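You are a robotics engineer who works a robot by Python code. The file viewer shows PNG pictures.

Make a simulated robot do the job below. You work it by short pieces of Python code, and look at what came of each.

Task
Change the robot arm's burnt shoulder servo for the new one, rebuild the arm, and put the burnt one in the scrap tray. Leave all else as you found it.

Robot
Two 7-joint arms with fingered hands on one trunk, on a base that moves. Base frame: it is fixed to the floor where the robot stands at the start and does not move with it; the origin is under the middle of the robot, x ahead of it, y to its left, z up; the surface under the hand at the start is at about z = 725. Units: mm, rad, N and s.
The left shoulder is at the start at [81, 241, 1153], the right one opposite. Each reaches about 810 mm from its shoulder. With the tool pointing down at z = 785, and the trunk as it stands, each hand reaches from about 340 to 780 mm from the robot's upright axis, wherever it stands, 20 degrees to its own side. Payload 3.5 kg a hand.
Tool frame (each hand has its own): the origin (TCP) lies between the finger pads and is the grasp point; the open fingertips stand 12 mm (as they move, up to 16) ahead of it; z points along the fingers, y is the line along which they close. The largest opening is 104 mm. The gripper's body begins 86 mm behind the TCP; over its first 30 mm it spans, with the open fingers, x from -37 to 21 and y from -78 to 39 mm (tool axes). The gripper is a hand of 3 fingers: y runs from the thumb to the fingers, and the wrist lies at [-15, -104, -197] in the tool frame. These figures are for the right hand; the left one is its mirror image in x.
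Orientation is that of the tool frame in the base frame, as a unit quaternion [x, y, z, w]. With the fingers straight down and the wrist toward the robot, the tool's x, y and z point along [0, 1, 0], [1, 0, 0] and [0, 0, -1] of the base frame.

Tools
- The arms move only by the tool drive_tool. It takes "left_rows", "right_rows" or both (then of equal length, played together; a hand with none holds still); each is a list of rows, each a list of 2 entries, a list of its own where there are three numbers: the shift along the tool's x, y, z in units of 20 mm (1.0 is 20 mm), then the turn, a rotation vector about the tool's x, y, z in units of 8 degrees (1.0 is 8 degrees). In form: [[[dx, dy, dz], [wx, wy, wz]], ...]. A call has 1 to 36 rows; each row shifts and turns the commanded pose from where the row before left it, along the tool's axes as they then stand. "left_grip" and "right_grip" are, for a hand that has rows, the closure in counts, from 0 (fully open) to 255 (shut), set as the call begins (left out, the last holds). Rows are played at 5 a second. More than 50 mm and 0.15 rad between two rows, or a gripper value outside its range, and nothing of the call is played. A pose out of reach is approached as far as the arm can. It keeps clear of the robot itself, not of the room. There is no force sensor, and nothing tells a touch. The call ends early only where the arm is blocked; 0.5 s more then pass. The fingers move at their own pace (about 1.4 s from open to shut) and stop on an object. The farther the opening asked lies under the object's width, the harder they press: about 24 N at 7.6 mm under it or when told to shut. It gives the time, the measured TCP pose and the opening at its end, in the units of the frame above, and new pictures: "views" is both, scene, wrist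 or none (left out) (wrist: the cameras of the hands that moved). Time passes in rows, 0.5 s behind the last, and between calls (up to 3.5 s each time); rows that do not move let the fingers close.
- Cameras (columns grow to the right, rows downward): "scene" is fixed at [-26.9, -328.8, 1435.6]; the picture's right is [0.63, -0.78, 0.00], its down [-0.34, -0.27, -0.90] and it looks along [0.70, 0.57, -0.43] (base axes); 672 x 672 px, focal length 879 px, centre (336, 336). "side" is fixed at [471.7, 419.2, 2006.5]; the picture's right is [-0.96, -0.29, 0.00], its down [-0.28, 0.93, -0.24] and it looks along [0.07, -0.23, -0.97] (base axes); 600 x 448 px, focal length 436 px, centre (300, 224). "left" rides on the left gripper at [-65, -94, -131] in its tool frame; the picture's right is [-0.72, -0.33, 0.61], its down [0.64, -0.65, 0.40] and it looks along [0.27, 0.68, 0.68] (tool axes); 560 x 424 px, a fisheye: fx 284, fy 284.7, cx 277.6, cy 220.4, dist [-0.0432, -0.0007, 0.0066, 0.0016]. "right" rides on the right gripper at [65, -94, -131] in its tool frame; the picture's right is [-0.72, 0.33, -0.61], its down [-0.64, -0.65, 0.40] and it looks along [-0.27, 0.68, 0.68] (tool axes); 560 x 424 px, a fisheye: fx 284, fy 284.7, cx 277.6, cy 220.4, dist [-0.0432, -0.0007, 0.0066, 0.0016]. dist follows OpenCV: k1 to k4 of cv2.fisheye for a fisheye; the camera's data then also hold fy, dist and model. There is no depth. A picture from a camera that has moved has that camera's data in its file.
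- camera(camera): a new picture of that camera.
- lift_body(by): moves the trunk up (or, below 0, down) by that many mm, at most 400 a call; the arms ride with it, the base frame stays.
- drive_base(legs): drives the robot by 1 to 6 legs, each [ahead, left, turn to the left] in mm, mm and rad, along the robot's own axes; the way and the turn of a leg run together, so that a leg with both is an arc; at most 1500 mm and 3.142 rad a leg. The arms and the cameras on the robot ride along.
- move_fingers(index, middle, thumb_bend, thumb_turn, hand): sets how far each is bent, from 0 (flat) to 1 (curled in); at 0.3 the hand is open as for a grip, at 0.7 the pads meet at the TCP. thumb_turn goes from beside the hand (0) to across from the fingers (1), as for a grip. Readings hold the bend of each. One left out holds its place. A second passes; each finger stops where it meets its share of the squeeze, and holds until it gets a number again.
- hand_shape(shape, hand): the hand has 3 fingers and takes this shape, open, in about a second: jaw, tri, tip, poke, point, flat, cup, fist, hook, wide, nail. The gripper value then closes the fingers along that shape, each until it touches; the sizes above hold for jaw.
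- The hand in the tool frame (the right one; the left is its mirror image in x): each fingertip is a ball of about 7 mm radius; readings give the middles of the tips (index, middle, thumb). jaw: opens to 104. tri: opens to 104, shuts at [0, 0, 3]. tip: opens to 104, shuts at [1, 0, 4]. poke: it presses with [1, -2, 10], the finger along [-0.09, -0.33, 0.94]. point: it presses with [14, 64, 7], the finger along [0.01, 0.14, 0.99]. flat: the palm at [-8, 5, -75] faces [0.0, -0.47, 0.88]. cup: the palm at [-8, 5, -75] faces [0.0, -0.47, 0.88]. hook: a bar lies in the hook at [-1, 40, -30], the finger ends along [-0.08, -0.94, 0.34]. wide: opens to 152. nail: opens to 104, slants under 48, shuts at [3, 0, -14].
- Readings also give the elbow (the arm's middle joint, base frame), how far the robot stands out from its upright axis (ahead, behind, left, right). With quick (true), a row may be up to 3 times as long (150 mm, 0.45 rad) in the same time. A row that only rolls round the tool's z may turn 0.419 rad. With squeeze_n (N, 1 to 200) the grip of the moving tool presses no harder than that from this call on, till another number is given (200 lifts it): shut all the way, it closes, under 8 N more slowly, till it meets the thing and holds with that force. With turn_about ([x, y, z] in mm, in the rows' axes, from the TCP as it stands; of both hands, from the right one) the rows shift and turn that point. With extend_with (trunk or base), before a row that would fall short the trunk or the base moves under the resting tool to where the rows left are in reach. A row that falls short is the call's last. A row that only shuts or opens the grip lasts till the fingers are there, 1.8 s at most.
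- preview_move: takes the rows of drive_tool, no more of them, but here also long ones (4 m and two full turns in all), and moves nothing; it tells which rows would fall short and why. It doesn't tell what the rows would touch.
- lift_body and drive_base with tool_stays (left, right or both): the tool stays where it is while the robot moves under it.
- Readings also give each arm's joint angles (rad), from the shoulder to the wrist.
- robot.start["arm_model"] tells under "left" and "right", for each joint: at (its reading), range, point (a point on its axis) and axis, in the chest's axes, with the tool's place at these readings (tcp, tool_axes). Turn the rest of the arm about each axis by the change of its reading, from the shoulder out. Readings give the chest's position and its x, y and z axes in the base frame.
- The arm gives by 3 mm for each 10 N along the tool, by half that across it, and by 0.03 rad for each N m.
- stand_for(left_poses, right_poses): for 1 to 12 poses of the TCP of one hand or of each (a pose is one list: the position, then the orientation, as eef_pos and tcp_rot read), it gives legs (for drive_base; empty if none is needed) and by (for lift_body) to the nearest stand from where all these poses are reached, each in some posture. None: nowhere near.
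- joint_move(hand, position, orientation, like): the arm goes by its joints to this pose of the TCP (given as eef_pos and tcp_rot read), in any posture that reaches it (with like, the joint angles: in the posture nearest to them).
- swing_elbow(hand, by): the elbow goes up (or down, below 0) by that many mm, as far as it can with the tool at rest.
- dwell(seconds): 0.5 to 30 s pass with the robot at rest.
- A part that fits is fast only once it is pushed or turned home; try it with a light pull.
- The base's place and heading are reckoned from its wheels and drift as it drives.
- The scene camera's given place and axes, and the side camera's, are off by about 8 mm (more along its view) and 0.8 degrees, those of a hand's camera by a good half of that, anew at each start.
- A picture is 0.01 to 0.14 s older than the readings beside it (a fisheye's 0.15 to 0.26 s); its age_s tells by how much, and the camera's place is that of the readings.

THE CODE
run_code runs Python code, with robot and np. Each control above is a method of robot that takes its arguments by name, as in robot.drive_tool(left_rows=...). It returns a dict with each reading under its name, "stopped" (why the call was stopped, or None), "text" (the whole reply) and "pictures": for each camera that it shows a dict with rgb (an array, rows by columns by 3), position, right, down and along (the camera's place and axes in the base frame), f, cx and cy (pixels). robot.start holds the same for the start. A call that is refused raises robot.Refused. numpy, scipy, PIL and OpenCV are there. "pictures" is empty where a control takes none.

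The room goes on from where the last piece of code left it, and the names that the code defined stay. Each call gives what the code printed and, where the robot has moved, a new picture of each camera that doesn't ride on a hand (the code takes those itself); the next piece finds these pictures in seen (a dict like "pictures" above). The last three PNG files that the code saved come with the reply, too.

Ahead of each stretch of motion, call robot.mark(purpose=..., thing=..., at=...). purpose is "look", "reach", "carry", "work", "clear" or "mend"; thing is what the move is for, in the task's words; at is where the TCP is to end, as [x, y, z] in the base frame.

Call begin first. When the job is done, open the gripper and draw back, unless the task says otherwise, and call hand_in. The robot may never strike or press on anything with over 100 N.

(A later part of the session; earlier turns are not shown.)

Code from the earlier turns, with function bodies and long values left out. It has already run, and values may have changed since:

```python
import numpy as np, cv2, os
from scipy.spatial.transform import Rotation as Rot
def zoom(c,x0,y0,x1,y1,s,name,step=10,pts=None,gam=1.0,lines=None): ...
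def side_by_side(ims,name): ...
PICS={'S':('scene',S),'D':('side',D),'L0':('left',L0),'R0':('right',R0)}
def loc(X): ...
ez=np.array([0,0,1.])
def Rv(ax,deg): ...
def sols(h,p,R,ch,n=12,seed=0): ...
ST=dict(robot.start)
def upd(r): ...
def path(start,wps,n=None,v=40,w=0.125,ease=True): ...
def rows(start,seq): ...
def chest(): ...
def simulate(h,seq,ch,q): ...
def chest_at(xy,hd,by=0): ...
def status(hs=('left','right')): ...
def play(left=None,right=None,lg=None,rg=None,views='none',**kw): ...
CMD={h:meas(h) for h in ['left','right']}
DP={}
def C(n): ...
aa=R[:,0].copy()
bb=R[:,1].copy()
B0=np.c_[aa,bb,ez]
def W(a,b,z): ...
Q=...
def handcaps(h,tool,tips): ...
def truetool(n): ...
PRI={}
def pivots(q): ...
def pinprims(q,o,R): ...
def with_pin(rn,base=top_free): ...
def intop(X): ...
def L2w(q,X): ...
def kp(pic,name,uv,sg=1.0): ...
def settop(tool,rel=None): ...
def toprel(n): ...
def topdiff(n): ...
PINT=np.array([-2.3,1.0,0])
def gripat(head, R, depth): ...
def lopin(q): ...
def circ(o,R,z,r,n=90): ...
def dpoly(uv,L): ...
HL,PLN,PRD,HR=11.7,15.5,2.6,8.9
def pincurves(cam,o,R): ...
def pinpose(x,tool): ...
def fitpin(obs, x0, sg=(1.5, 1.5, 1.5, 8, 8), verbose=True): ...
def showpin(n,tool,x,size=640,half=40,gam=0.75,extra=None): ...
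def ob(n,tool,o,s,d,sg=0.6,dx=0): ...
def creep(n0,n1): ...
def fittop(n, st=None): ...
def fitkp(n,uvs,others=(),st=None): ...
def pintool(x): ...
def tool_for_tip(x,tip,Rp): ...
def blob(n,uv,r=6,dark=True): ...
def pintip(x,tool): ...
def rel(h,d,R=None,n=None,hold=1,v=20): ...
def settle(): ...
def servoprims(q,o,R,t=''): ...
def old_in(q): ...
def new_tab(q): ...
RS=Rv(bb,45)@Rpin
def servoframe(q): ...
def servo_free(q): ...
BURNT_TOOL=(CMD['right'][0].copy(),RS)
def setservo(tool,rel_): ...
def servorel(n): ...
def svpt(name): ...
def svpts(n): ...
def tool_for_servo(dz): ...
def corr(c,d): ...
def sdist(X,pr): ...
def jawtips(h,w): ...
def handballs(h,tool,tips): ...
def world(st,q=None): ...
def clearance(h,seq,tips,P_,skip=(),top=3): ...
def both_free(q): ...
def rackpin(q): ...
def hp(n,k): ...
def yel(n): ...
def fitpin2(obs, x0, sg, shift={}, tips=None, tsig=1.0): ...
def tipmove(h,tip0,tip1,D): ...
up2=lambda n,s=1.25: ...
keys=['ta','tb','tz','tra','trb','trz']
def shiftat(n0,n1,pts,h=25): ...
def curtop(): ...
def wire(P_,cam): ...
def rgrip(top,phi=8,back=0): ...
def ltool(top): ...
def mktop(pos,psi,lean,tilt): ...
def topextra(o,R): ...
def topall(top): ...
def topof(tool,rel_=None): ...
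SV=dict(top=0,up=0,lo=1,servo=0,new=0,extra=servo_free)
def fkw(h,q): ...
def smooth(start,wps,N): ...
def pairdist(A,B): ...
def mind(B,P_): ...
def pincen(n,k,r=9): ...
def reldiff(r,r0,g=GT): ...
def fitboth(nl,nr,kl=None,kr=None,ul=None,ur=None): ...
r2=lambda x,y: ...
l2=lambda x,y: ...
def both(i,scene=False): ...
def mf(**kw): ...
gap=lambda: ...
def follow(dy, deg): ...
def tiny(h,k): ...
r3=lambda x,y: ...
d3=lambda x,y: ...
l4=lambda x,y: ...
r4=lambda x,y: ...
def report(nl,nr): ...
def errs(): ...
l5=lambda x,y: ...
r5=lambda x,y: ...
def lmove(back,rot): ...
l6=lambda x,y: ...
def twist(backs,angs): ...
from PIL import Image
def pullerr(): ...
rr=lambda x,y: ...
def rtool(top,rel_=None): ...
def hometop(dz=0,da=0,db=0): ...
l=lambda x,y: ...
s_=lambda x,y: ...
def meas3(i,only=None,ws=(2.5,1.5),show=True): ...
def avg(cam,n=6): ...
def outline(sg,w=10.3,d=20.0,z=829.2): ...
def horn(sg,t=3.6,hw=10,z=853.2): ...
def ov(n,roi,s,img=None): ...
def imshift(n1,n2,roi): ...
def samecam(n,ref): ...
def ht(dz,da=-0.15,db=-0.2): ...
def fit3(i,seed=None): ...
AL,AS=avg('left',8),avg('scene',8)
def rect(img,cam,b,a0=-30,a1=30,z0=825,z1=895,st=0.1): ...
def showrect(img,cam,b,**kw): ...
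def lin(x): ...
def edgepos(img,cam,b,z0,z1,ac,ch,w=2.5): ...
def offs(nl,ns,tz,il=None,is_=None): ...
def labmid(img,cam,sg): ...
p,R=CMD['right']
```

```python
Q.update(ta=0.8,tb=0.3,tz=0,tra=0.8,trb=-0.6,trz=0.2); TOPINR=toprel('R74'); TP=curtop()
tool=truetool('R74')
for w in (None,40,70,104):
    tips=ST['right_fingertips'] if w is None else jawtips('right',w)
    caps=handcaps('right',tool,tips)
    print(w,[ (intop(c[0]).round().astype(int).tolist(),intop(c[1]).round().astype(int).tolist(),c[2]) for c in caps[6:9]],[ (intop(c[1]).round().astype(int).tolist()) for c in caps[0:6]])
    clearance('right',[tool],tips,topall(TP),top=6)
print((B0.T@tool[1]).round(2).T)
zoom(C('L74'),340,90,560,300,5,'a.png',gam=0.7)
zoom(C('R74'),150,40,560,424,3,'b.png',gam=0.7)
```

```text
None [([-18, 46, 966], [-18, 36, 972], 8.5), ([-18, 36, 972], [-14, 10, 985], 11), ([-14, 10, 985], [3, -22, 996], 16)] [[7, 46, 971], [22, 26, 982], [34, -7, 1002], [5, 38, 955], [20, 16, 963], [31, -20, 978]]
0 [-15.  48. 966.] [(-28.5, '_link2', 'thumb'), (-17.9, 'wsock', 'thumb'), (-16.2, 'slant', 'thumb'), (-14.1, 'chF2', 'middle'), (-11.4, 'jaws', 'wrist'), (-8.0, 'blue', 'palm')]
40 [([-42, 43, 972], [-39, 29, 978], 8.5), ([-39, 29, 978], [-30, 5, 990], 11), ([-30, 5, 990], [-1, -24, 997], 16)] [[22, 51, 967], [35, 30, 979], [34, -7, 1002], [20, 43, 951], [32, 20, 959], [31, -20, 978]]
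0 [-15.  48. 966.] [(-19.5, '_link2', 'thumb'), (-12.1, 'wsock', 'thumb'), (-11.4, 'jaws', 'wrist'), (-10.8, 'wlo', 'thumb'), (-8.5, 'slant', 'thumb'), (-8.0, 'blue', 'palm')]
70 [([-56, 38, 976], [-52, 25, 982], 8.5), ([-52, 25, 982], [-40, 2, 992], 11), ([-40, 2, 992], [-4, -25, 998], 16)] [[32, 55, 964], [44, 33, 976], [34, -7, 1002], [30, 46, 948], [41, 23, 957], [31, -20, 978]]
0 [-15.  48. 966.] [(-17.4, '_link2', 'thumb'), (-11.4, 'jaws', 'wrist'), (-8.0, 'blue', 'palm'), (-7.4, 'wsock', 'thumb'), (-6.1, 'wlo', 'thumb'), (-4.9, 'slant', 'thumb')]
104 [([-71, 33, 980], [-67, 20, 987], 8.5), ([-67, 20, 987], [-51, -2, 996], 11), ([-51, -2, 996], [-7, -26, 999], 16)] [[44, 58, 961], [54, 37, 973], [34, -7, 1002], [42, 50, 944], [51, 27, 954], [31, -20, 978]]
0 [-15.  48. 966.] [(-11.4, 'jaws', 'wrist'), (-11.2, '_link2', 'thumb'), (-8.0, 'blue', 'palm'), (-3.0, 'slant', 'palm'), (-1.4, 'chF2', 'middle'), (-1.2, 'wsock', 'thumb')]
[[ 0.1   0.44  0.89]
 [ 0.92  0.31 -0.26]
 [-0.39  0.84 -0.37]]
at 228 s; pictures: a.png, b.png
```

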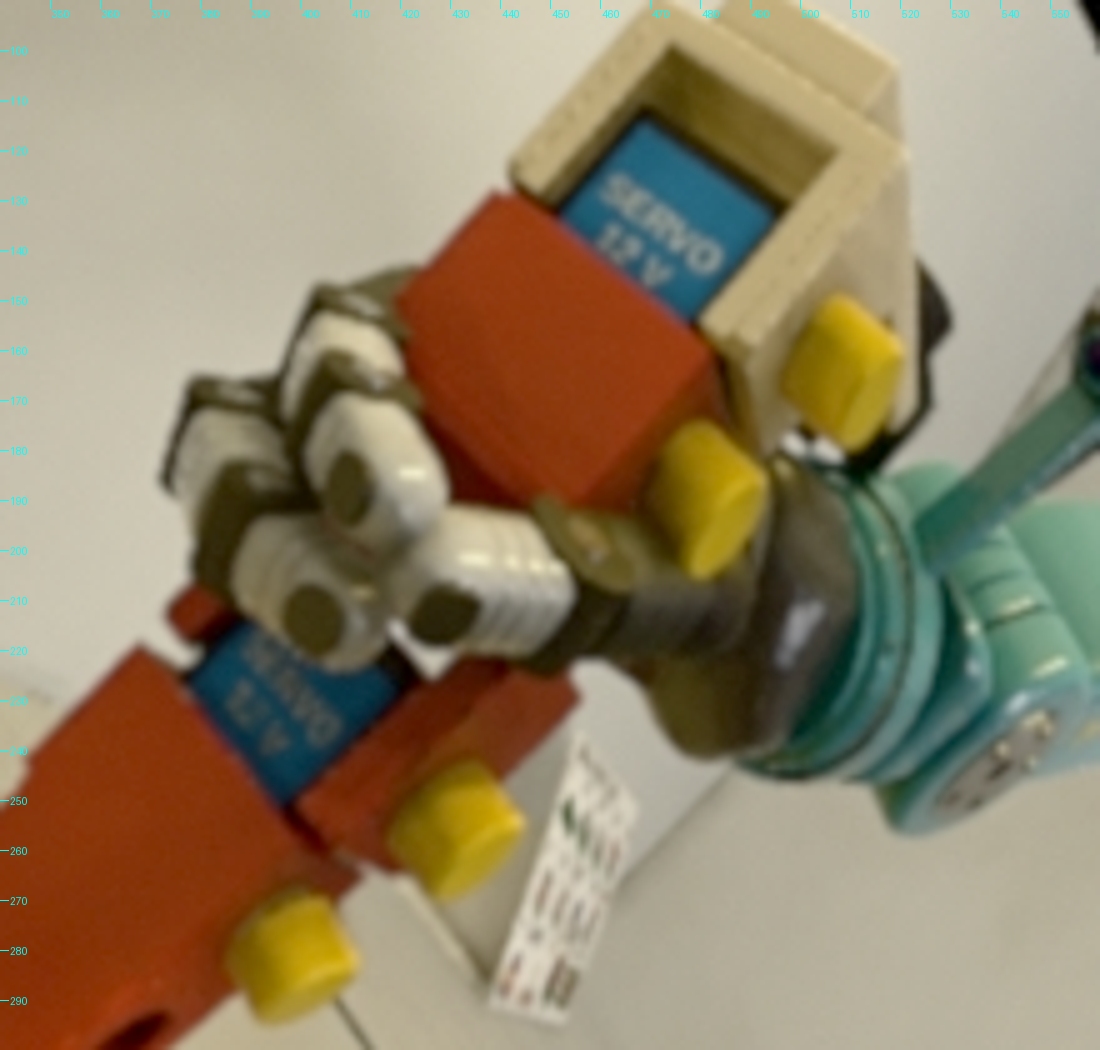

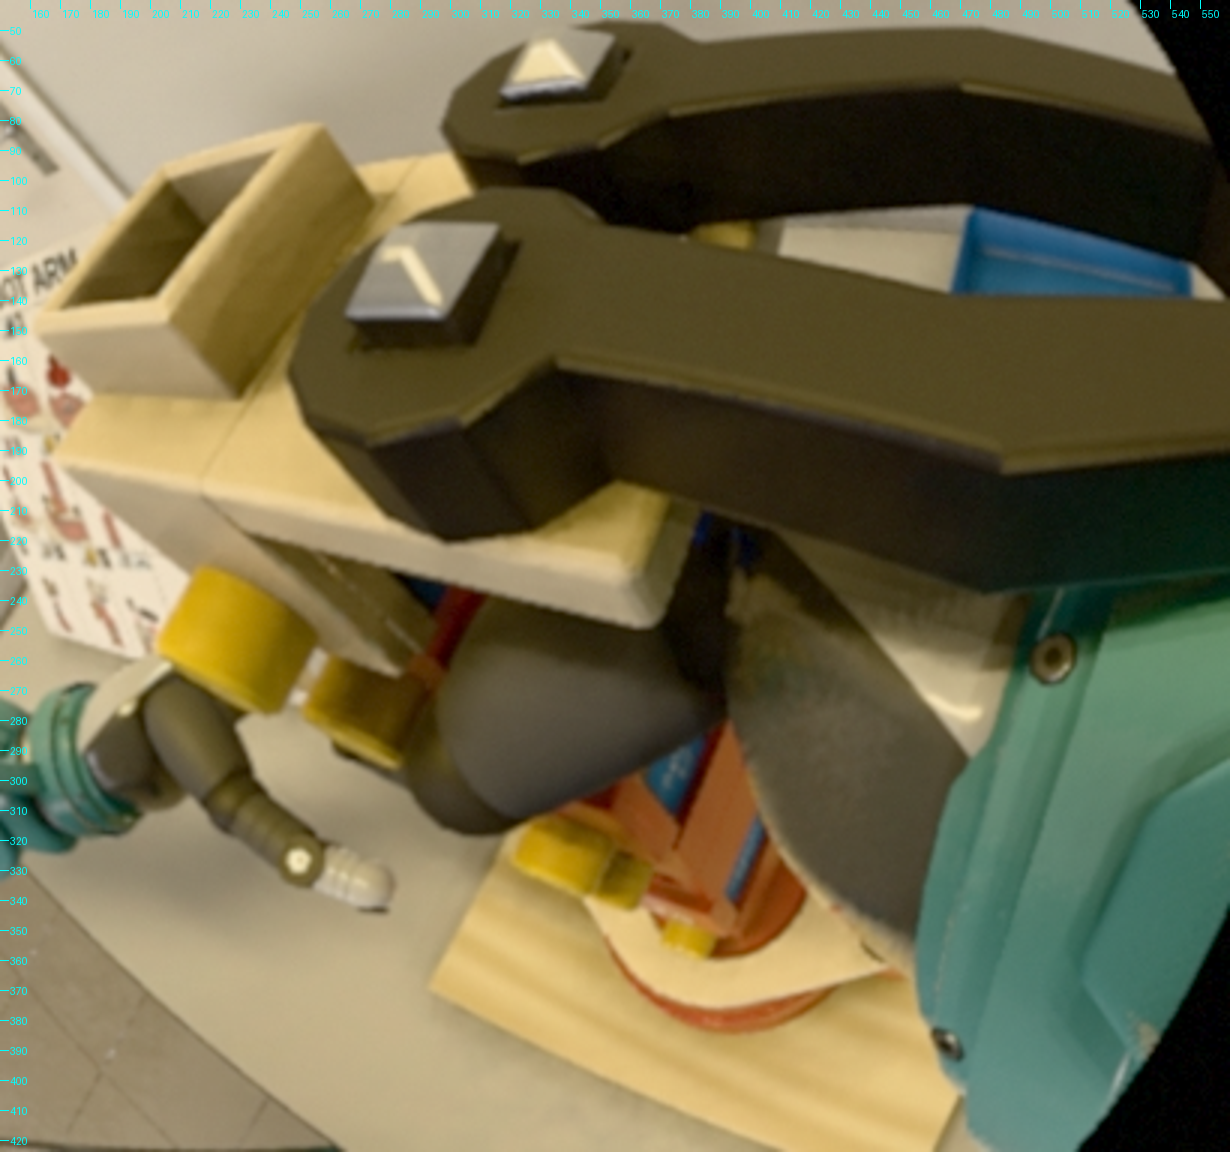

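```python
AR=avg('right',6); AL=avg('left',6); AD=avg('side',6)
zoom(AR,0,200,300,424,4.5,'a.png',gam=0.7,step=20)
zoom(AL,400,230,560,424,5,'b.png',gam=0.7,step=20)
zoom(AD,260,0,600,448,2.7,'c.png',gam=0.6,step=20)
```

```text
at 228 s; pictures: a.png, b.png, c.png
```

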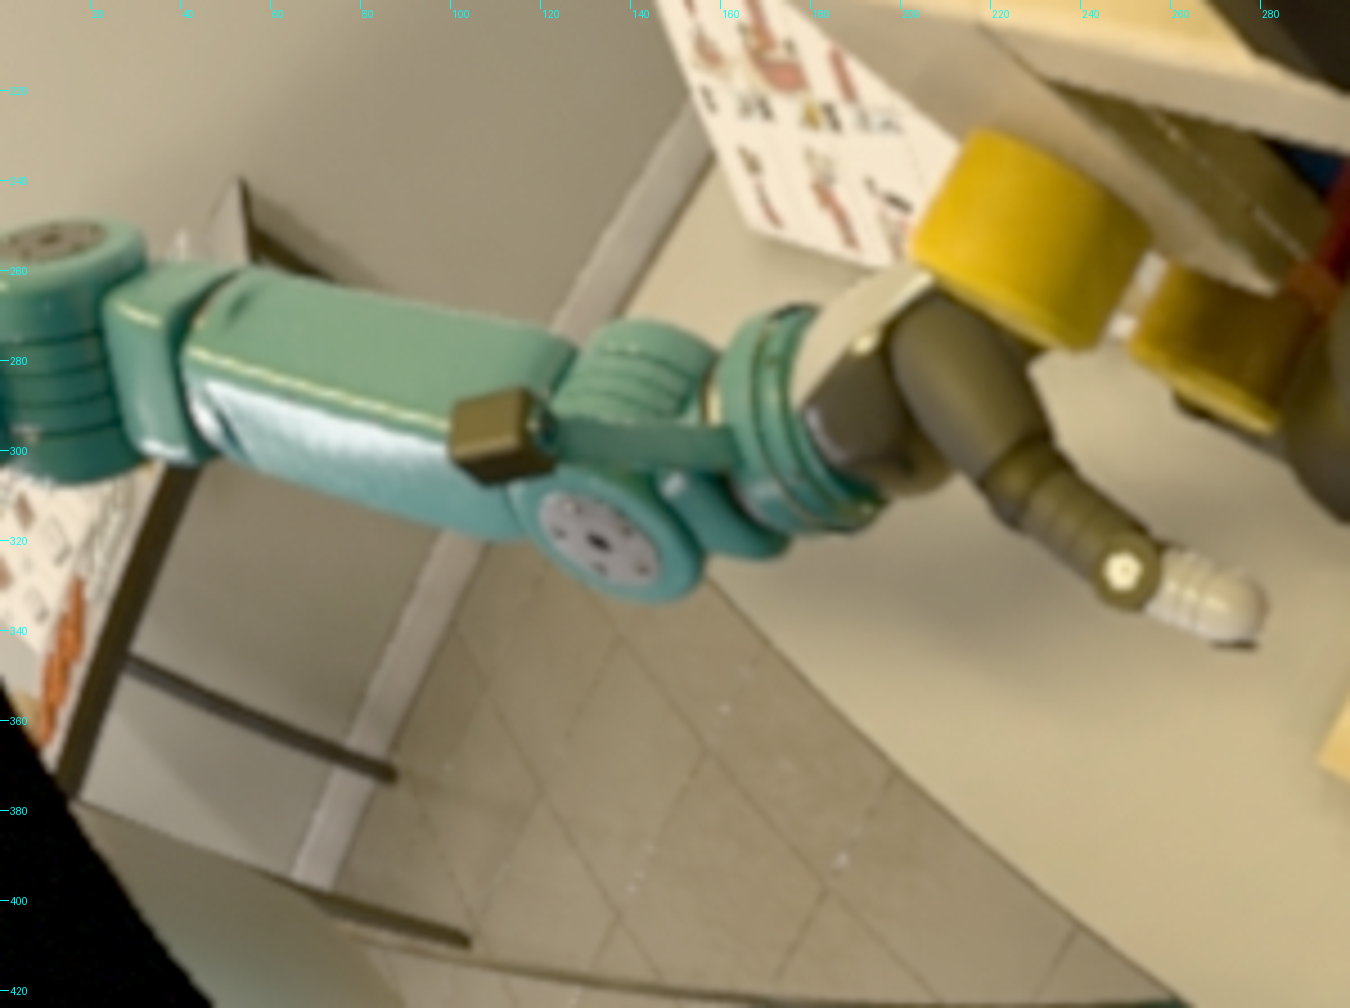

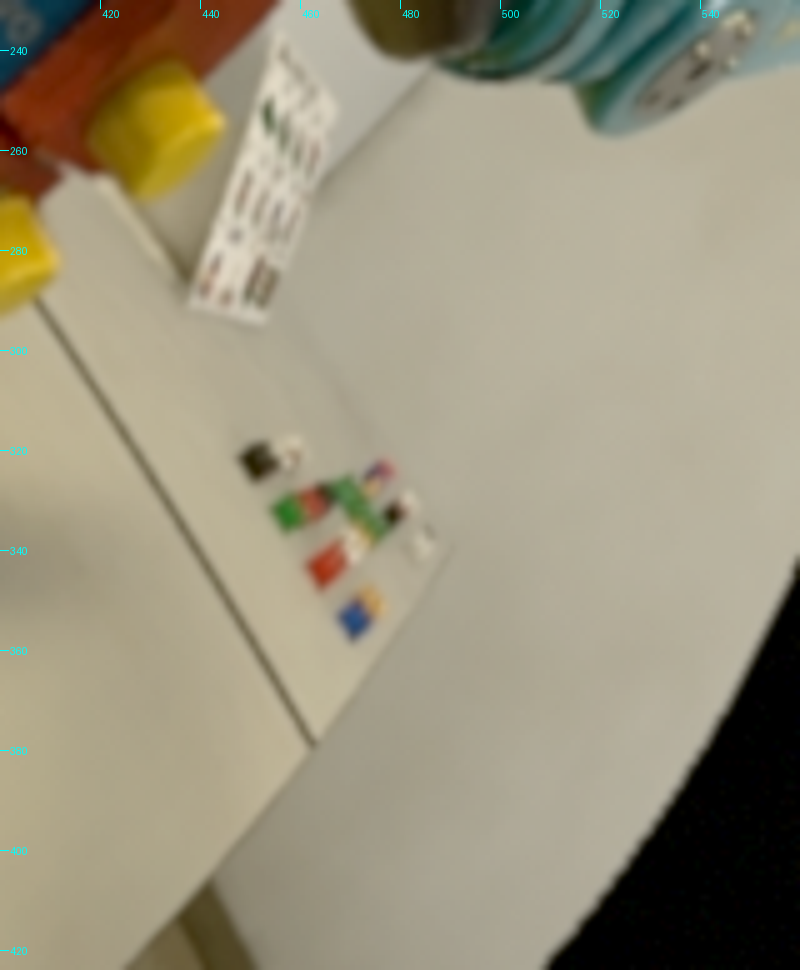

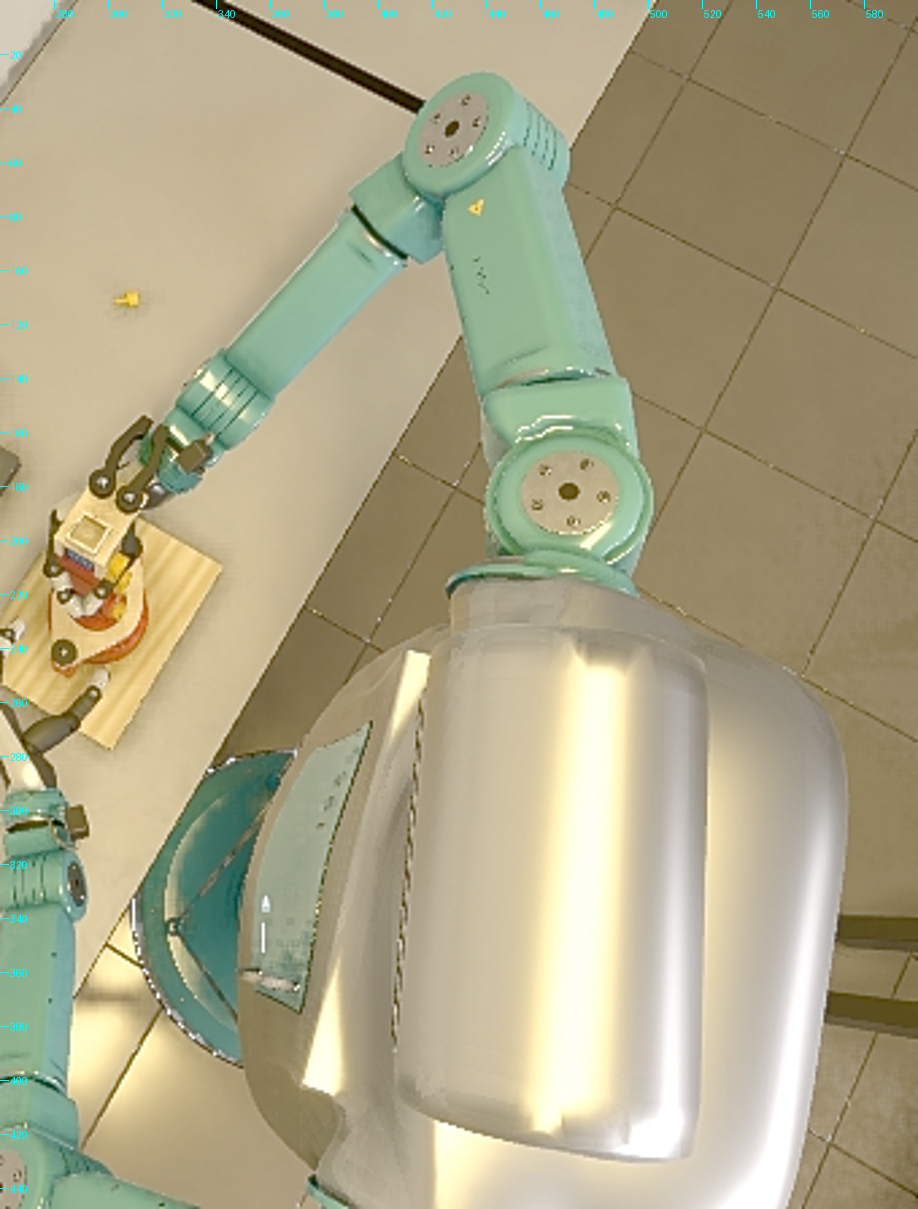

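```python
p,R=CMD['right']
robot.mark(purpose='clear',thing="robot arm's upper part",at=list(map(float,p-bb*115-ez*14)))
r=play(right=[(p-ez*d-bb*e,R) for d,e in ((1,0),(2.5,0),(4,0),(6,0.5),(8,1.5),(10,3),(11,5))],rg=0)
TOPINR=toprel('R74')
nl,nr,ns=fit3(75,dict(ta=0.7,tb=0,tz=0,tra=0,trb=-0.3,trz=0))
side_by_side([zoom(C(nl),330,60,560,330,3,None,gam=0.7),zoom(C(nr),150,40,560,424,2.1,None,gam=0.7)],'b.png')
```

```text
t 229.3 stopped None
right loc [-15.38  42.66 952.8 ] err(loc) [ 0.22 -1.77 -0.43] rot err deg [ 0.02 -0.24 -0.14] w 103.6 tips [[6.6, 57.9, 3.0], [-10.7, 59.3, 4.3], [0.6, -59.6, 2.7]] q [1.297, 1.279, -2.103, 1.991, -2.459, -0.253, -1.309] el [-133. -342. 1233.]
L75 tool(cam) [ -4.03  83.65 878.76] minus cmd [ 0.97 -1.35 -1.24] rot [-0.06  0.2   0.39] minus reading [ 0.17  0.94 -2.64]
R75 tool(cam) [-15.54  41.96 953.49] minus cmd [ 0.06 -2.46  0.26] rot [ 0.13 -0.2  -0.03] minus reading [-0.16 -0.7   0.69]
(array([-0.02,  0.06], dtype=float32), 0.9989)
by hand {'ta': 0.4, 'tb': -5.5, 'tz': -12.6, 'tra': 0.9, 'trb': -0.6, 'trz': 0.2}
L75 TCP [ -5.84  84.97 880.15] -cmd [-0.84 -0.03  0.15] rot-cmd(loc) [-0.23  0.12  0.34] dp [ 0.1   0.13 -2.55] sd [0. 0. 0.] n 188
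{'ta': '0.97±0.08', 'tb': '0.48±0.14', 'tz': '-0.44±0.08', 'tra': '0.30±0.15', 'trb': '-1.04±0.11', 'trz': '0.12±0.25'} median res 0.29 px
fork mouth [  1.23   0.55 828.76]
at 229 s; pictures: scene, side, a.png, b.png
```

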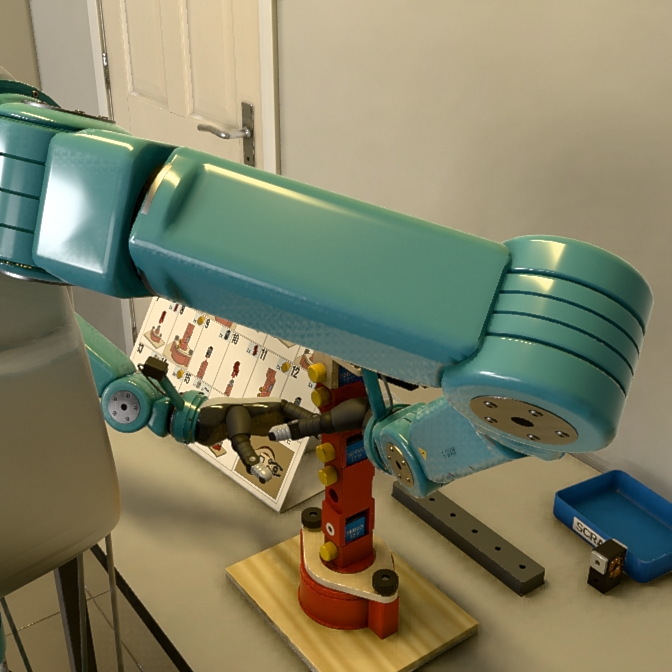

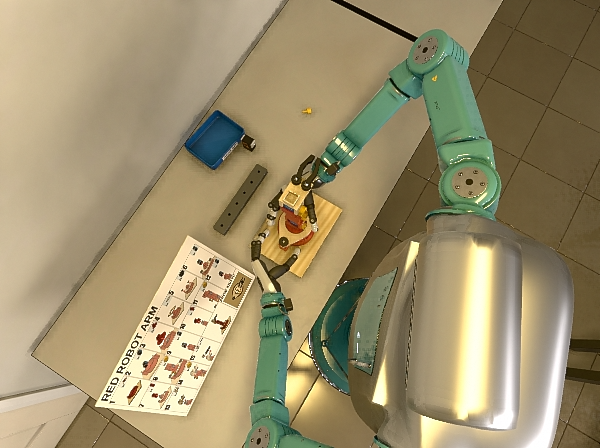

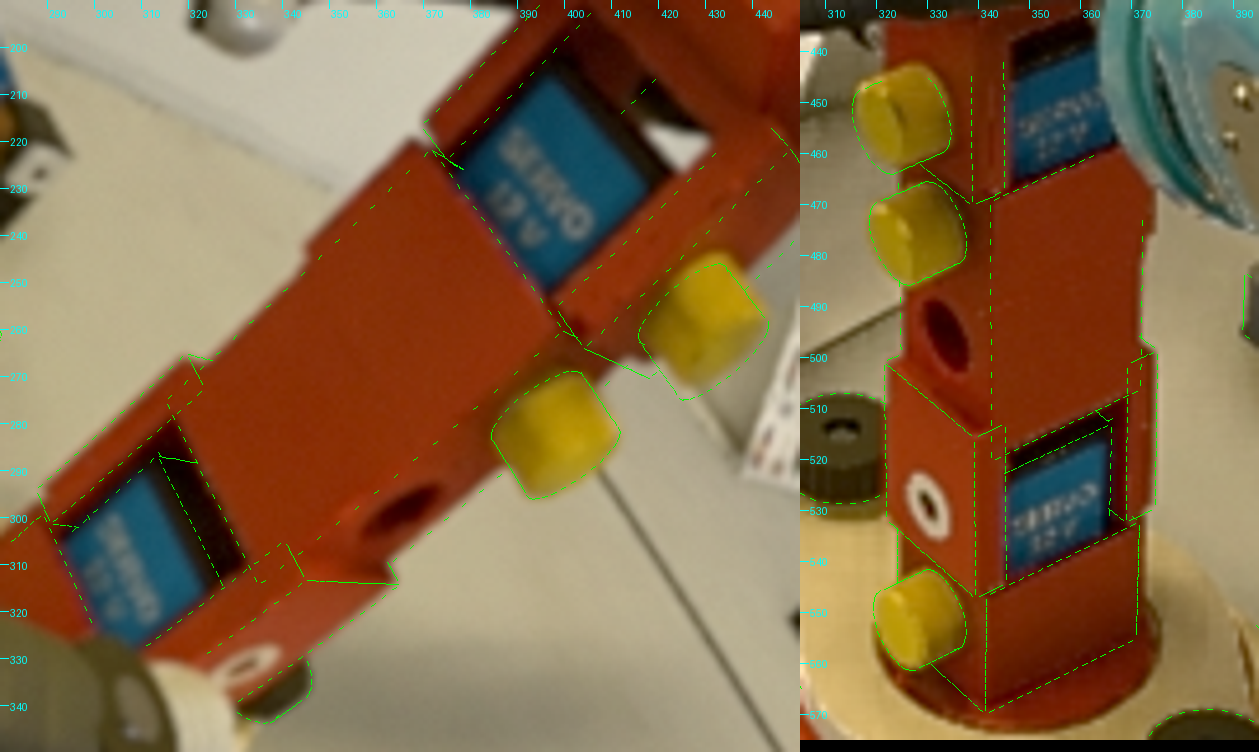

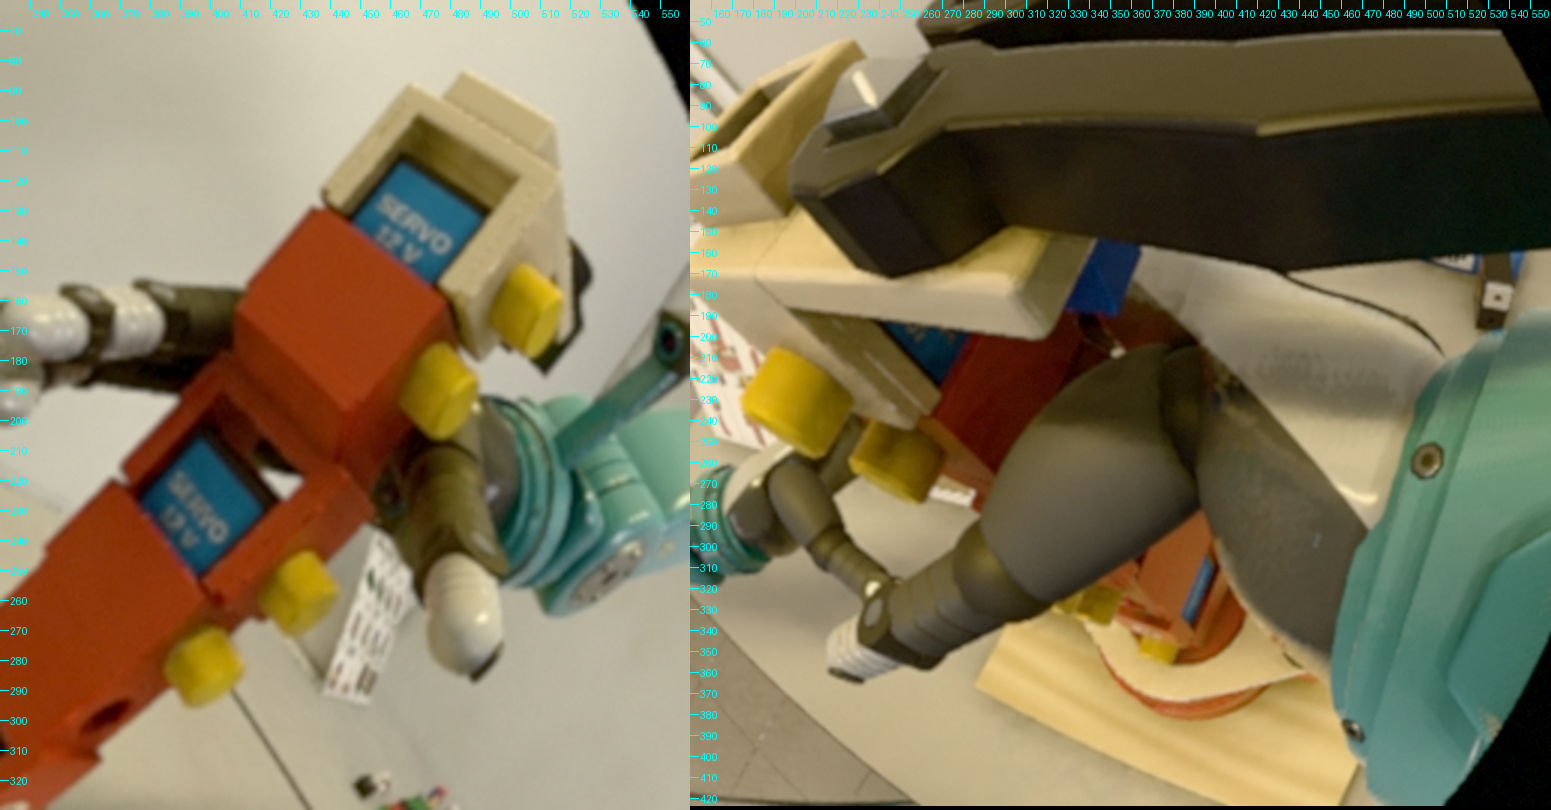

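```python
TOPSEAT={k:Q[k] for k in keys}
def RUP(yaw,pitch): # x up, fingers along yaw, pitched down
    z=np.array([np.cos(np.radians(pitch)),0,-np.sin(np.radians(pitch))]); y=np.array([0,-1.,0]); return B0@Rv([0,0,1],yaw)@np.c_[np.cross(y,z),y,z]
xy=(214.6,359.8); hd=0.007
print(loc(chest()[0]),[ (by,loc(chest_at(xy,hd,by)[0]).round()) for by in (135,50,-50)])
for by in (135,50,-50):
    ch=chest_at(xy,hd,by); print('by',by)
    for nm,T_ in (('pick',(W(165.5,-351.7,737),RUP(30.6,45))),('ins',(W(-45,1,843),RUP(0,45))),('pickRS',(W(165.5,-351.7,737),B0@Rv([0,0,1],30.6)@B0.T@RS)),('burnt',BURNT_TOOL)):
        print(' ',nm,[(s[0].round(2).tolist(),round(s[1],2),loc(s[2]).round().tolist()) for s in sols('right',*T_,ch,n=8)[:3]])
```

```text
[-375.18  133.57 1286.7 ] [(135, array([-383.,  139., 1287.])), (50, array([-361.,  145., 1204.])), (-50, array([-335.,  152., 1107.]))]
by 135
  pick [([0.15, 0.68, -0.17, 0.68, 0.87, 0.07, 1.09], np.float64(0.65), [-210.0, -257.0, 1051.0]), ([0.15, 0.7, -0.23, 0.68, 1.08, 0.08, 0.94], np.float64(0.65), [-209.0, -260.0, 1054.0]), ([0.3, 0.34, 0.91, 0.68, 1.17, -0.38, -0.34], np.float64(0.65), [-194.0, -186.0, 1020.0])]
  ins [([-0.36, -0.11, -0.46, 1.9, -1.25, -1.48, 2.55], np.float64(0.29), [-411.0, -69.0, 1003.0]), ([-0.36, -0.12, -0.45, 1.9, 1.89, 1.47, -0.59], np.float64(0.28), [-414.0, -67.0, 1004.0]), ([1.23, 0.16, -2.42, 1.9, 0.86, -1.94, -1.99], np.float64(0.06), [-37.0, -48.0, 1144.0])]
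  pickRS []
  burnt []
by 50
  pick [([-0.04, 0.46, 0.55, 1.29, 0.64, -0.44, 0.84], np.float64(0.86), [-265.0, -229.0, 937.0]), ([0.05, 0.34, 0.72, 1.29, 0.68, -0.54, 0.58], np.float64(0.74), [-252.0, -197.0, 923.0]), ([0.6, 1.3, -1.5, 1.29, -0.68, -0.56, -2.61], np.float64(0.4), [-160.0, -343.0, 1106.0])]
  ins [([-0.38, -0.13, -0.55, 2.22, -1.33, -1.59, 2.32], np.float64(0.27), [-416.0, -62.0, 931.0]), ([-0.39, -0.14, -0.55, 2.23, 1.8, 1.58, -0.82], np.float64(0.26), [-419.0, -59.0, 933.0]), ([1.58, 0.01, -2.49, 2.22, 1.19, -1.88, -1.72], np.float64(0.08), [3.0, 6.0, 1143.0])]
  pickRS []
  burnt [([0.89, 1.04, -1.32, 1.06, -0.31, 0.45, 0.4], np.float64(1.03), [-95.0, -288.0, 1079.0]), ([0.82, 1.03, -1.18, 1.06, -0.46, 0.47, 0.49], np.float64(1.03), [-101.0, -288.0, 1070.0]), ([0.57, 0.93, -0.67, 1.06, -0.99, 0.59, 0.77], np.float64(1.03), [-121.0, -278.0, 1034.0])]
by -50
  pick [([-0.07, 0.42, 0.77, 1.7, 0.6, -0.79, 0.91], np.float64(0.81), [-272.0, -225.0, 840.0]), ([0.03, 0.32, 0.86, 1.7, 0.59, -0.87, 0.75], np.float64(0.73), [-255.0, -196.0, 825.0]), ([-0.46, 1.75, -0.47, 1.7, -0.58, -0.67, -2.52], np.float64(0.48), [-135.0, -353.0, 1119.0])]
  ins []
  pickRS []
  burnt [([0.33, 0.85, 0.04, 1.49, 1.51, -0.93, -1.87], np.float64(1.02), [-145.0, -282.0, 911.0]), ([0.61, 1.25, -0.7, 1.49, -1.04, 0.49, 1.12], np.float64(1.02), [-121.0, -330.0, 1008.0]), ([0.93, 1.32, -1.14, 1.49, -0.76, 0.39, 0.94], np.float64(1.02), [-109.0, -333.0, 1036.0])]
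at 229 s; pictures: none, as the robot has not moved
```

```python
ch=chest()
for psi in (20,35,50,65):
    T_=(W(-45,1,843),Rv(aa,psi)@RUP(0,45))
    print(psi,[(s[0].round(2).tolist(),float(round(s[1],2)),loc(s[2]).round().tolist()) for s in sols('right',*T_,ch,n=10)[:3]])
p,R=CMD['right']
PH=W(165.5,-351.7,736); RPK=RUP(30.6,45)
wps=[(p-bb*60-ez*3,R),(p-bb*125-ez*6,R),(W(60,-240,880),Rot.from_matrix(np.array([R,RPK])).mean().as_matrix()),(PH-RPK[:,2]*70,RPK)]
seq=path(CMD['right'],wps); print(len(seq))
q=simulate('right',seq[1::2]+[(PH,RPK)],ch,ST['right_joint angles'])
RI=Rv(aa,45)@RUP(0,45)
seq2=path((PH,RPK),[(PH+ez*60,RPK),(W(-20,-200,880),Rot.from_matrix(np.array([RI,RPK])).mean().as_matrix()),(W(-85,-30,860),RI),(W(-45,1,843),RI)]); print(len(seq2))
q=simulate('right',seq2[1::2],ch,q)
Wd={**world(SV),**topall(curtop())}
clearance('right',seq[:10],jawtips('right',104),Wd)
```

```text
20 [([-0.43, 0.0, -0.44, 2.11, 2.24, 1.38, -0.5], 0.4, [-418.0, -114.0, 1009.0]), ([-0.48, -0.12, -0.35, 2.11, -0.96, -1.27, 2.55], 0.28, [-438.0, -83.0, 1018.0]), ([1.27, 0.3, -2.45, 2.11, -2.54, 1.79, 1.33], 0.12, [-21.0, -96.0, 1158.0])]
35 [([-0.46, 0.18, -0.42, 2.21, 2.55, 1.31, -0.34], 0.31, [-408.0, -169.0, 1014.0]), ([0.64, 0.78, -1.74, 2.21, -0.07, -1.74, -2.37], 0.26, [-129.0, -248.0, 1084.0]), ([-0.56, -0.15, -0.2, 2.21, -0.64, -1.09, 2.47], 0.25, [-458.0, -83.0, 1029.0])]
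50 [([0.44, 0.93, -1.55, 2.25, -0.22, -1.41, -2.32], 0.27, [-168.0, -294.0, 1096.0]), ([-0.61, -0.17, -0.04, 2.25, -0.23, -0.96, 2.33], 0.23, [-468.0, -84.0, 1036.0]), ([-0.29, 0.67, -0.68, 2.25, 2.83, 1.25, 0.23], 0.04, [-318.0, -279.0, 1046.0])]
65 [([0.29, 1.05, -1.44, 2.22, -0.36, -1.06, -2.13], 0.3, [-193.0, -323.0, 1115.0]), ([-0.62, -0.14, 0.09, 2.22, 0.22, -0.89, 2.21], 0.26, [-470.0, -99.0, 1037.0]), ([0.08, 1.02, -1.18, 2.22, 2.8, 1.01, 0.87], 0.07, [-224.0, -326.0, 1104.0])]
17
0 [-16.   7. 951.] [ 1.4   1.34 -2.24  1.95 -2.61 -0.36 -1.18] e0 el [-142. -353. 1246.] wr [ -36. -198. 1038.]
1 [-17. -70. 948.] [ 1.52  1.47 -2.38  1.82 -2.86 -0.58 -0.98] e4 el [-176. -371. 1258.] wr [ -37. -275. 1035.]
2 [   3. -132.  936.] [ 1.37  1.59 -2.25  1.76 -2.82 -0.56 -1.01] e0 el [-208. -384. 1263.] wr [ -56. -323. 1036.]
3 [  31. -185.  911.] [ 1.21  1.59 -2.16  1.68 -2.47 -0.5  -1.27] e0 el [-211. -384. 1263.] wr [ -69. -350. 1025.]
4 [  58. -236.  882.] [ 1.07  1.55 -2.11  1.6  -2.   -0.5  -1.61] e0 el [-202. -381. 1255.] wr [ -77. -365. 1006.]
5 [  81. -285.  853.] [ 0.91  1.48 -2.02  1.5  -1.54 -0.54 -1.92] e0 el [-191. -375. 1240.] wr [ -80. -371.  983.]
6 [ 103. -333.  821.] [ 0.77  1.37 -1.93  1.37 -1.14 -0.6  -2.15] e0 el [-177. -363. 1213.] wr [ -74. -370.  952.]
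7 [ 120. -371.  790.] [ 0.68  1.24 -1.85  1.2  -0.86 -0.65 -2.29] e0 el [-165. -346. 1179.] wr [ -62. -364.  919.]
8 [ 165. -352.  736.] [ 0.62  0.93 -1.78  0.75 -0.89 -0.53 -2.18] e0 el [-142. -288. 1110.] wr [ -17. -338.  865.]
17
0 [ 165. -352.  777.] [ 0.67  1.12 -1.73  1.06 -0.74 -0.56 -2.43] e0 el [-149. -324. 1152.] wr [ -17. -338.  906.]
1 [ 150. -343.  822.] [ 0.72  1.31 -1.71  1.38 -0.55 -0.59 -2.61] e0 el [-166. -354. 1199.] wr [ -29. -330.  956.]
2 [  89. -303.  854.] [ 0.68  1.49 -1.7   1.78 -0.42 -0.76 -2.66] e0 el [-194. -376. 1239.] wr [ -85. -293.  994.]
3 [  17. -247.  875.] [ 0.56  1.56 -1.69  2.12 -0.41 -1.   -2.6 ] e0 el [-208. -383. 1255.] wr [-152. -240. 1021.]
4 [ -27. -186.  880.] [ 0.47  1.48 -1.67  2.31 -0.39 -1.2  -2.53] e0 el [-203. -378. 1233.] wr [-190. -184. 1032.]
5 [ -58. -110.  874.] [ 0.42  1.27 -1.64  2.4  -0.34 -1.42 -2.46] e0 el [-189. -355. 1175.] wr [-215. -115. 1033.]
6 [-82. -42. 863.] [ 0.37  1.03 -1.61  2.39 -0.31 -1.56 -2.37] e0 el [-185. -318. 1114.] wr [-233.  -56. 1027.]
7 [-55.  -4. 846.] [ 0.42  0.9  -1.55  2.27 -0.21 -1.54 -2.38] e0 el [-171. -288. 1089.] wr [-205.  -21. 1011.]
0 [-16.  35. 953.] [(-0.3, '_link2', 'thumb'), (-0.1, 'jaws', 'cam'), (2.3, 'chF2', 'middle')]
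1 [-16.   7. 951.] [(-0.6, 'jaws', 'cam'), (5.5, 'chF2', 'middle'), (9.1, 'link', 'middle')]
2 [-16. -31. 950.] [(4.5, 'chF2', 'middle'), (7.2, 'link', 'middle'), (12.9, '_servo2', 'middle')]
3 [-17. -70. 948.] [(25.1, 'chF2', 'index'), (27.9, 'link', 'index'), (32.5, '_servo2', 'index')]
4 [  -9. -102.  944.] [(63.0, 'chF2', 'index'), (64.6, 'link', 'index'), (69.8, '_servo2', 'index')]
5 [   3. -132.  936.] [(98.4, 'jaws', 'thumb'), (101.7, 'chF2', 'index'), (103.1, 'link', 'index')]
6 [  16. -159.  925.] [(118.9, 'jaws', 'thumb'), (129.1, 'nutB', 'middle'), (134.4, 'chN2', 'thumb')]
7 [  31. -185.  911.] [(131.6, 'jaws', 'cam'), (142.8, 'nutB', 'thumb'), (150.6, 'table', 'middle')]
8 [  45. -211.  896.] [(137.1, 'table', 'middle'), (143.2, 'jaws', 'cam'), (143.2, 'nutB', 'thumb')]
9 [  58. -236.  882.] [(124.2, 'table', 'middle'), (148.8, 'nutB', 'thumb'), (154.8, 'jaws', 'cam')]
at 229 s; pictures: none, as the robot has not moved
```

```python
print('cam',loc(C('R75')['position']).round(1))
p,R=CMD['right']; c0=W(0,-5,950)
def yawed(deg,sh): D=Rv(ez,deg); return c0+D@(p-c0)+sh,D@R
PRE=(PH-RPK[:,2]*75+ez*15,RPK)
wps=[yawed(-8,-bb*18-ez*1),yawed(-18,-bb*60-ez*3),yawed(-28,-bb*120-ez*8+aa*5),(W(70,-255,872),Rot.from_matrix(np.array([R,RPK,RPK])).mean().as_matrix()),PRE]
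seq=path(CMD['right'],wps); print(len(seq))
Wd2={k:v for k,v in Wd.items() if k not in('_link2','cube')}
clearance('right',seq[:9],jawtips('right',104),Wd2)
q=simulate('right',seq[1::2],ch,ST['right_joint angles'])
print(robot.preview_move(right_rows=rows(CMD['right'],seq))['text'])
```

```text
cam [ -45.   -74.6 1084. ]
15
0 [-14.  42. 953.] [(-1.6, 'slant', 'thumb'), (-1.4, 'chF2', 'palm'), (0.3, 'chN2', 'thumb')]
1 [ -9.  31. 952.] [(4.4, 'chN2', 'thumb'), (6.3, 'chF2', 'middle'), (6.3, 'jaws', 'cam')]
2 [ -3.   4. 951.] [(12.7, 'jaws', 'cam'), (17.1, 'chF2', 'middle'), (18.9, 'chN2', 'thumb')]
3 [  4. -30. 949.] [(20.9, 'jaws', 'cam'), (22.4, 'chN2', 'thumb'), (22.4, 'eup', 'thumb')]
4 [ 13. -70. 946.] [(39.0, 'chN2', 'thumb'), (42.9, 'jaws', 'cam'), (45.4, 'eup', 'thumb')]
5 [  23. -107.  939.] [(60.8, 'jaws', 'cam'), (66.8, 'chN2', 'thumb'), (71.7, 'link', 'thumb')]
6 [  34. -143.  926.] [(78.0, 'jaws', 'cam'), (97.2, 'chN2', 'thumb'), (97.9, 'link', 'thumb')]
7 [  45. -178.  910.] [(94.9, 'jaws', 'cam'), (123.6, 'nutB', 'thumb'), (127.6, 'link', 'thumb')]
8 [  56. -213.  893.] [(112.9, 'jaws', 'cam'), (128.4, 'nutB', 'thumb'), (136.5, 'table', 'middle')]
0 [ -9.  31. 952.] [ 0.99  1.35 -1.8   2.04 -2.17 -0.19 -1.61] e0 el [-156. -356. 1223.] wr [ -55. -171. 1039.]
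1 [  4. -30. 949.] [ 0.61  1.49 -1.5   2.07 -1.72 -0.32 -2.01] e0 el [-193. -376. 1240.] wr [ -88. -214. 1036.]
2 [  23. -107.  939.] [ 0.51  1.59 -1.49  2.01 -1.61 -0.45 -2.03] e0 el [-209. -384. 1265.] wr [-102. -264. 1035.]
3 [  45. -178.  910.] [ 0.46  1.61 -1.48  1.91 -1.42 -0.49 -2.17] e0 el [-211. -385. 1270.] wr [-103. -300. 1026.]
4 [  67. -247.  876.] [ 0.41  1.56 -1.46  1.75 -1.21 -0.52 -2.32] e0 el [-207. -383. 1256.] wr [ -97. -328. 1005.]
5 [  92. -314.  842.] [ 0.37  1.46 -1.44  1.55 -1.01 -0.58 -2.4 ] e0 el [-200. -376. 1227.] wr [ -86. -349.  973.]
6 [ 116. -371.  809.] [ 0.38  1.32 -1.42  1.31 -0.84 -0.59 -2.46] e0 el [-191. -362. 1189.] wr [ -66. -363.  938.]
every row is in reach
right fingertips at the last pose, as now bent (base frame): [[618.0, -323.0, 805.0], [607.0, -327.0, 792.0], [581.0, -212.0, 802.0]]
at 229 s; pictures: scene, side
```

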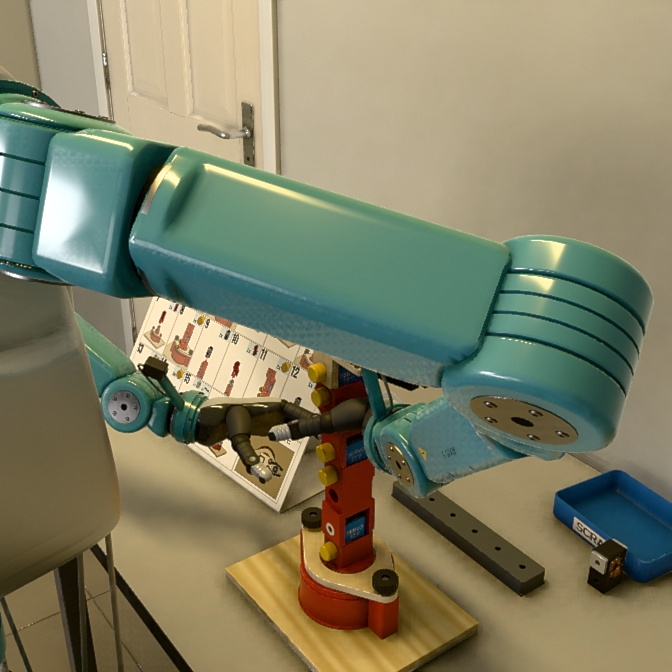

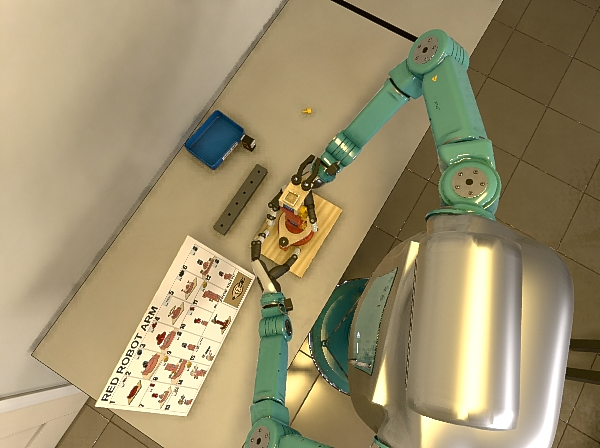

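```python
seq=smooth(CMD['right'],wps,21)
print(max(np.linalg.norm(r[1])*np.radians(8) for r in rows(CMD['right'],seq)),max(np.linalg.norm(r[0])*20 for r in rows(CMD['right'],seq)))
robot.mark(purpose='reach',thing='upper shoulder pin',at=list(map(float,PH)))
r=play(right=seq)
if not r['stopped']:
    r=upd(robot.hand_shape(shape='tip',hand='right')); status(['right']); print(r['right_bend'] if 'right_bend' in r else None)
nl,nr,ns=meas3(76)
Image.fromarray(np.hstack([C(nl)['rgb'],C(nr)['rgb']])).resize((1680,636),Image.LANCZOS).save('a.png')
```

```text
0.09443082560384333 36.86835452968658
t 233.9 stopped None
right loc [ 122.03 -379.41  802.8 ] err(loc) [ 2.18 -0.71 -1.23] rot err deg [ 0.15 -0.49  0.16] w 103.8 tips [[6.6, 57.9, 3.0], [-10.7, 59.3, 4.3], [0.6, -59.6, 2.7]] q [0.684, 1.283, -1.829, 1.244, -0.813, -0.648, -2.339] el [-171. -351. 1187.]
right loc [ 122.18 -379.58  803.  ] err(loc) [ 2.33 -0.88 -1.03] rot err deg [ 0.06 -0.61  0.11] w 103.0 tips [[0.3, 57.6, 3.1], [-9.0, -3.3, -45.6], [0.6, -59.6, 2.7]] q [0.684, 1.283, -1.829, 1.246, -0.812, -0.649, -2.34] el [-171. -351. 1187.]
[0.31, 0.92, 0.3, 0.97]
L76 tool(cam) [ -4.01  83.54 878.77] minus cmd [ 0.99 -1.46 -1.23] rot [-0.06  0.2   0.38] minus reading [ 0.2   0.83 -2.63]
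R76 tool(cam) [ 121.77 -379.31  803.57] minus cmd [ 1.92 -0.61 -0.46] rot [ 0.06 -0.48  0.13] minus reading [-0.41  0.27  0.57]
at 235 s; pictures: scene, side, a.png
```

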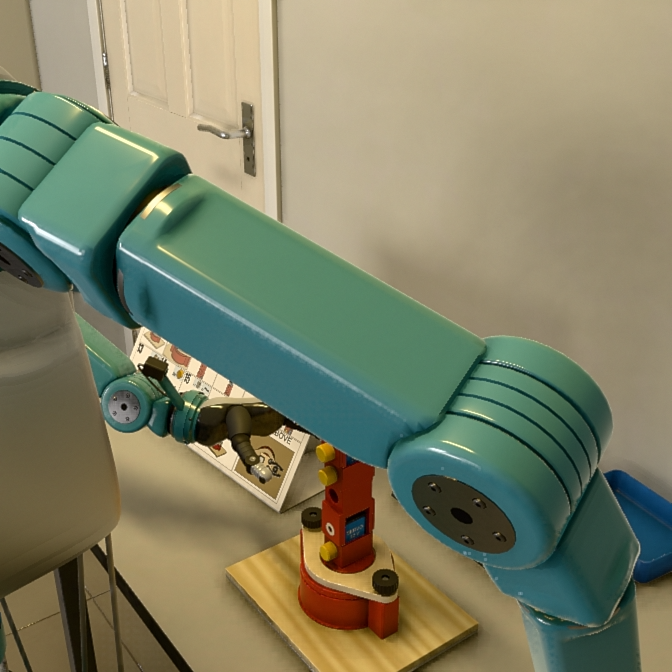

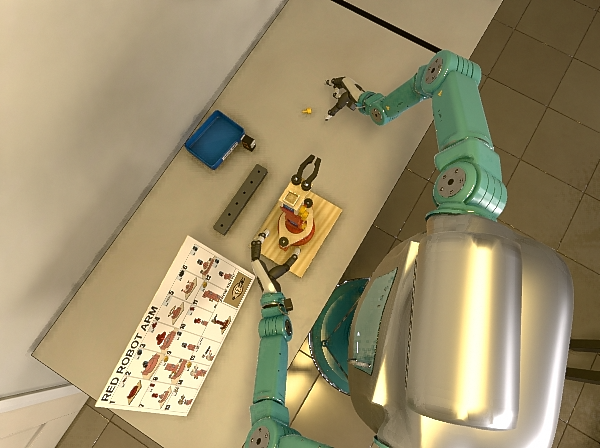

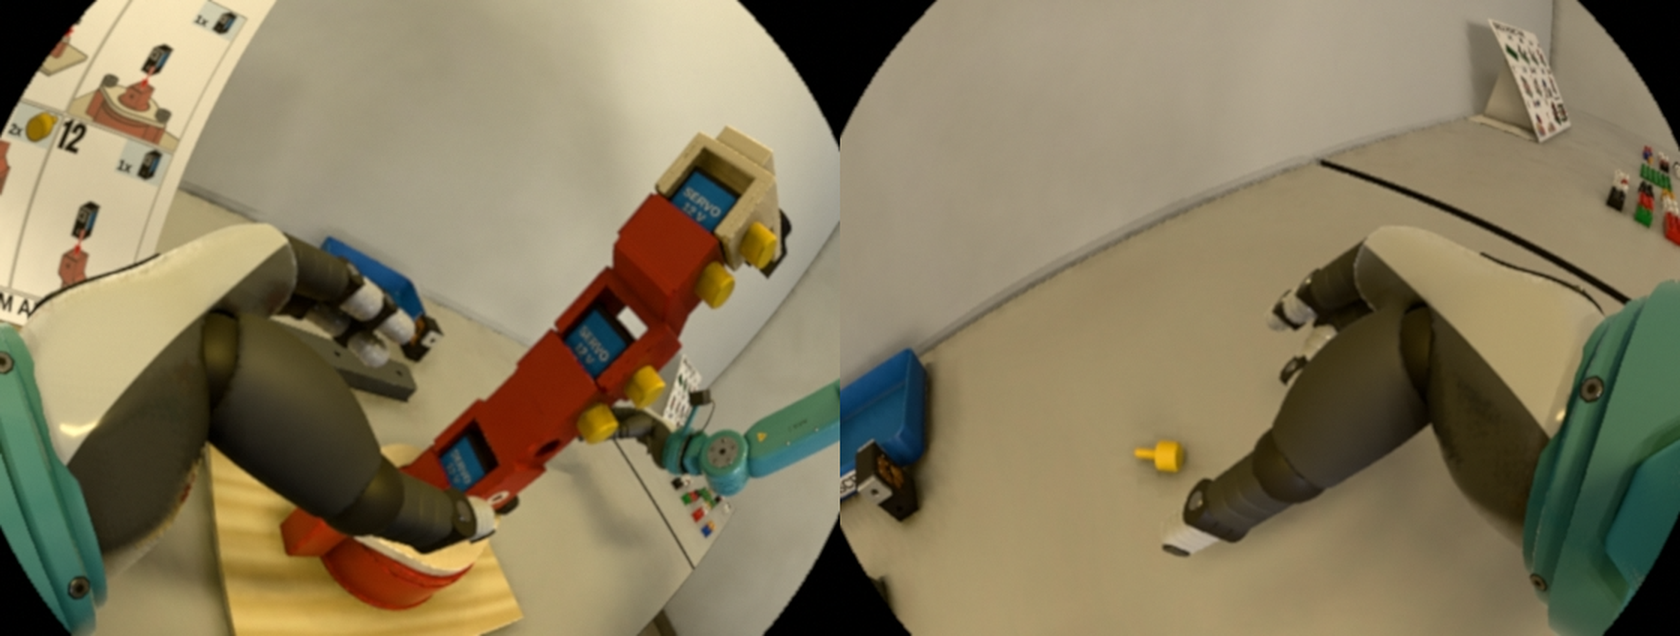

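```python
print(HL,PLN,PINT)
DP['R76']=PRI['R76'].copy()
AR=avg('right',6); AD=avg('side',6); PICS['R76'][1]['rgb']=AR
side_by_side([zoom(AR,188,284,238,324,16,None),zoom(AD,295,100,320,122,28,None)],'a.png')
```

```text
11.7 15.5 [-2.3  1.   0. ]
at 235 s; pictures: a.png
```

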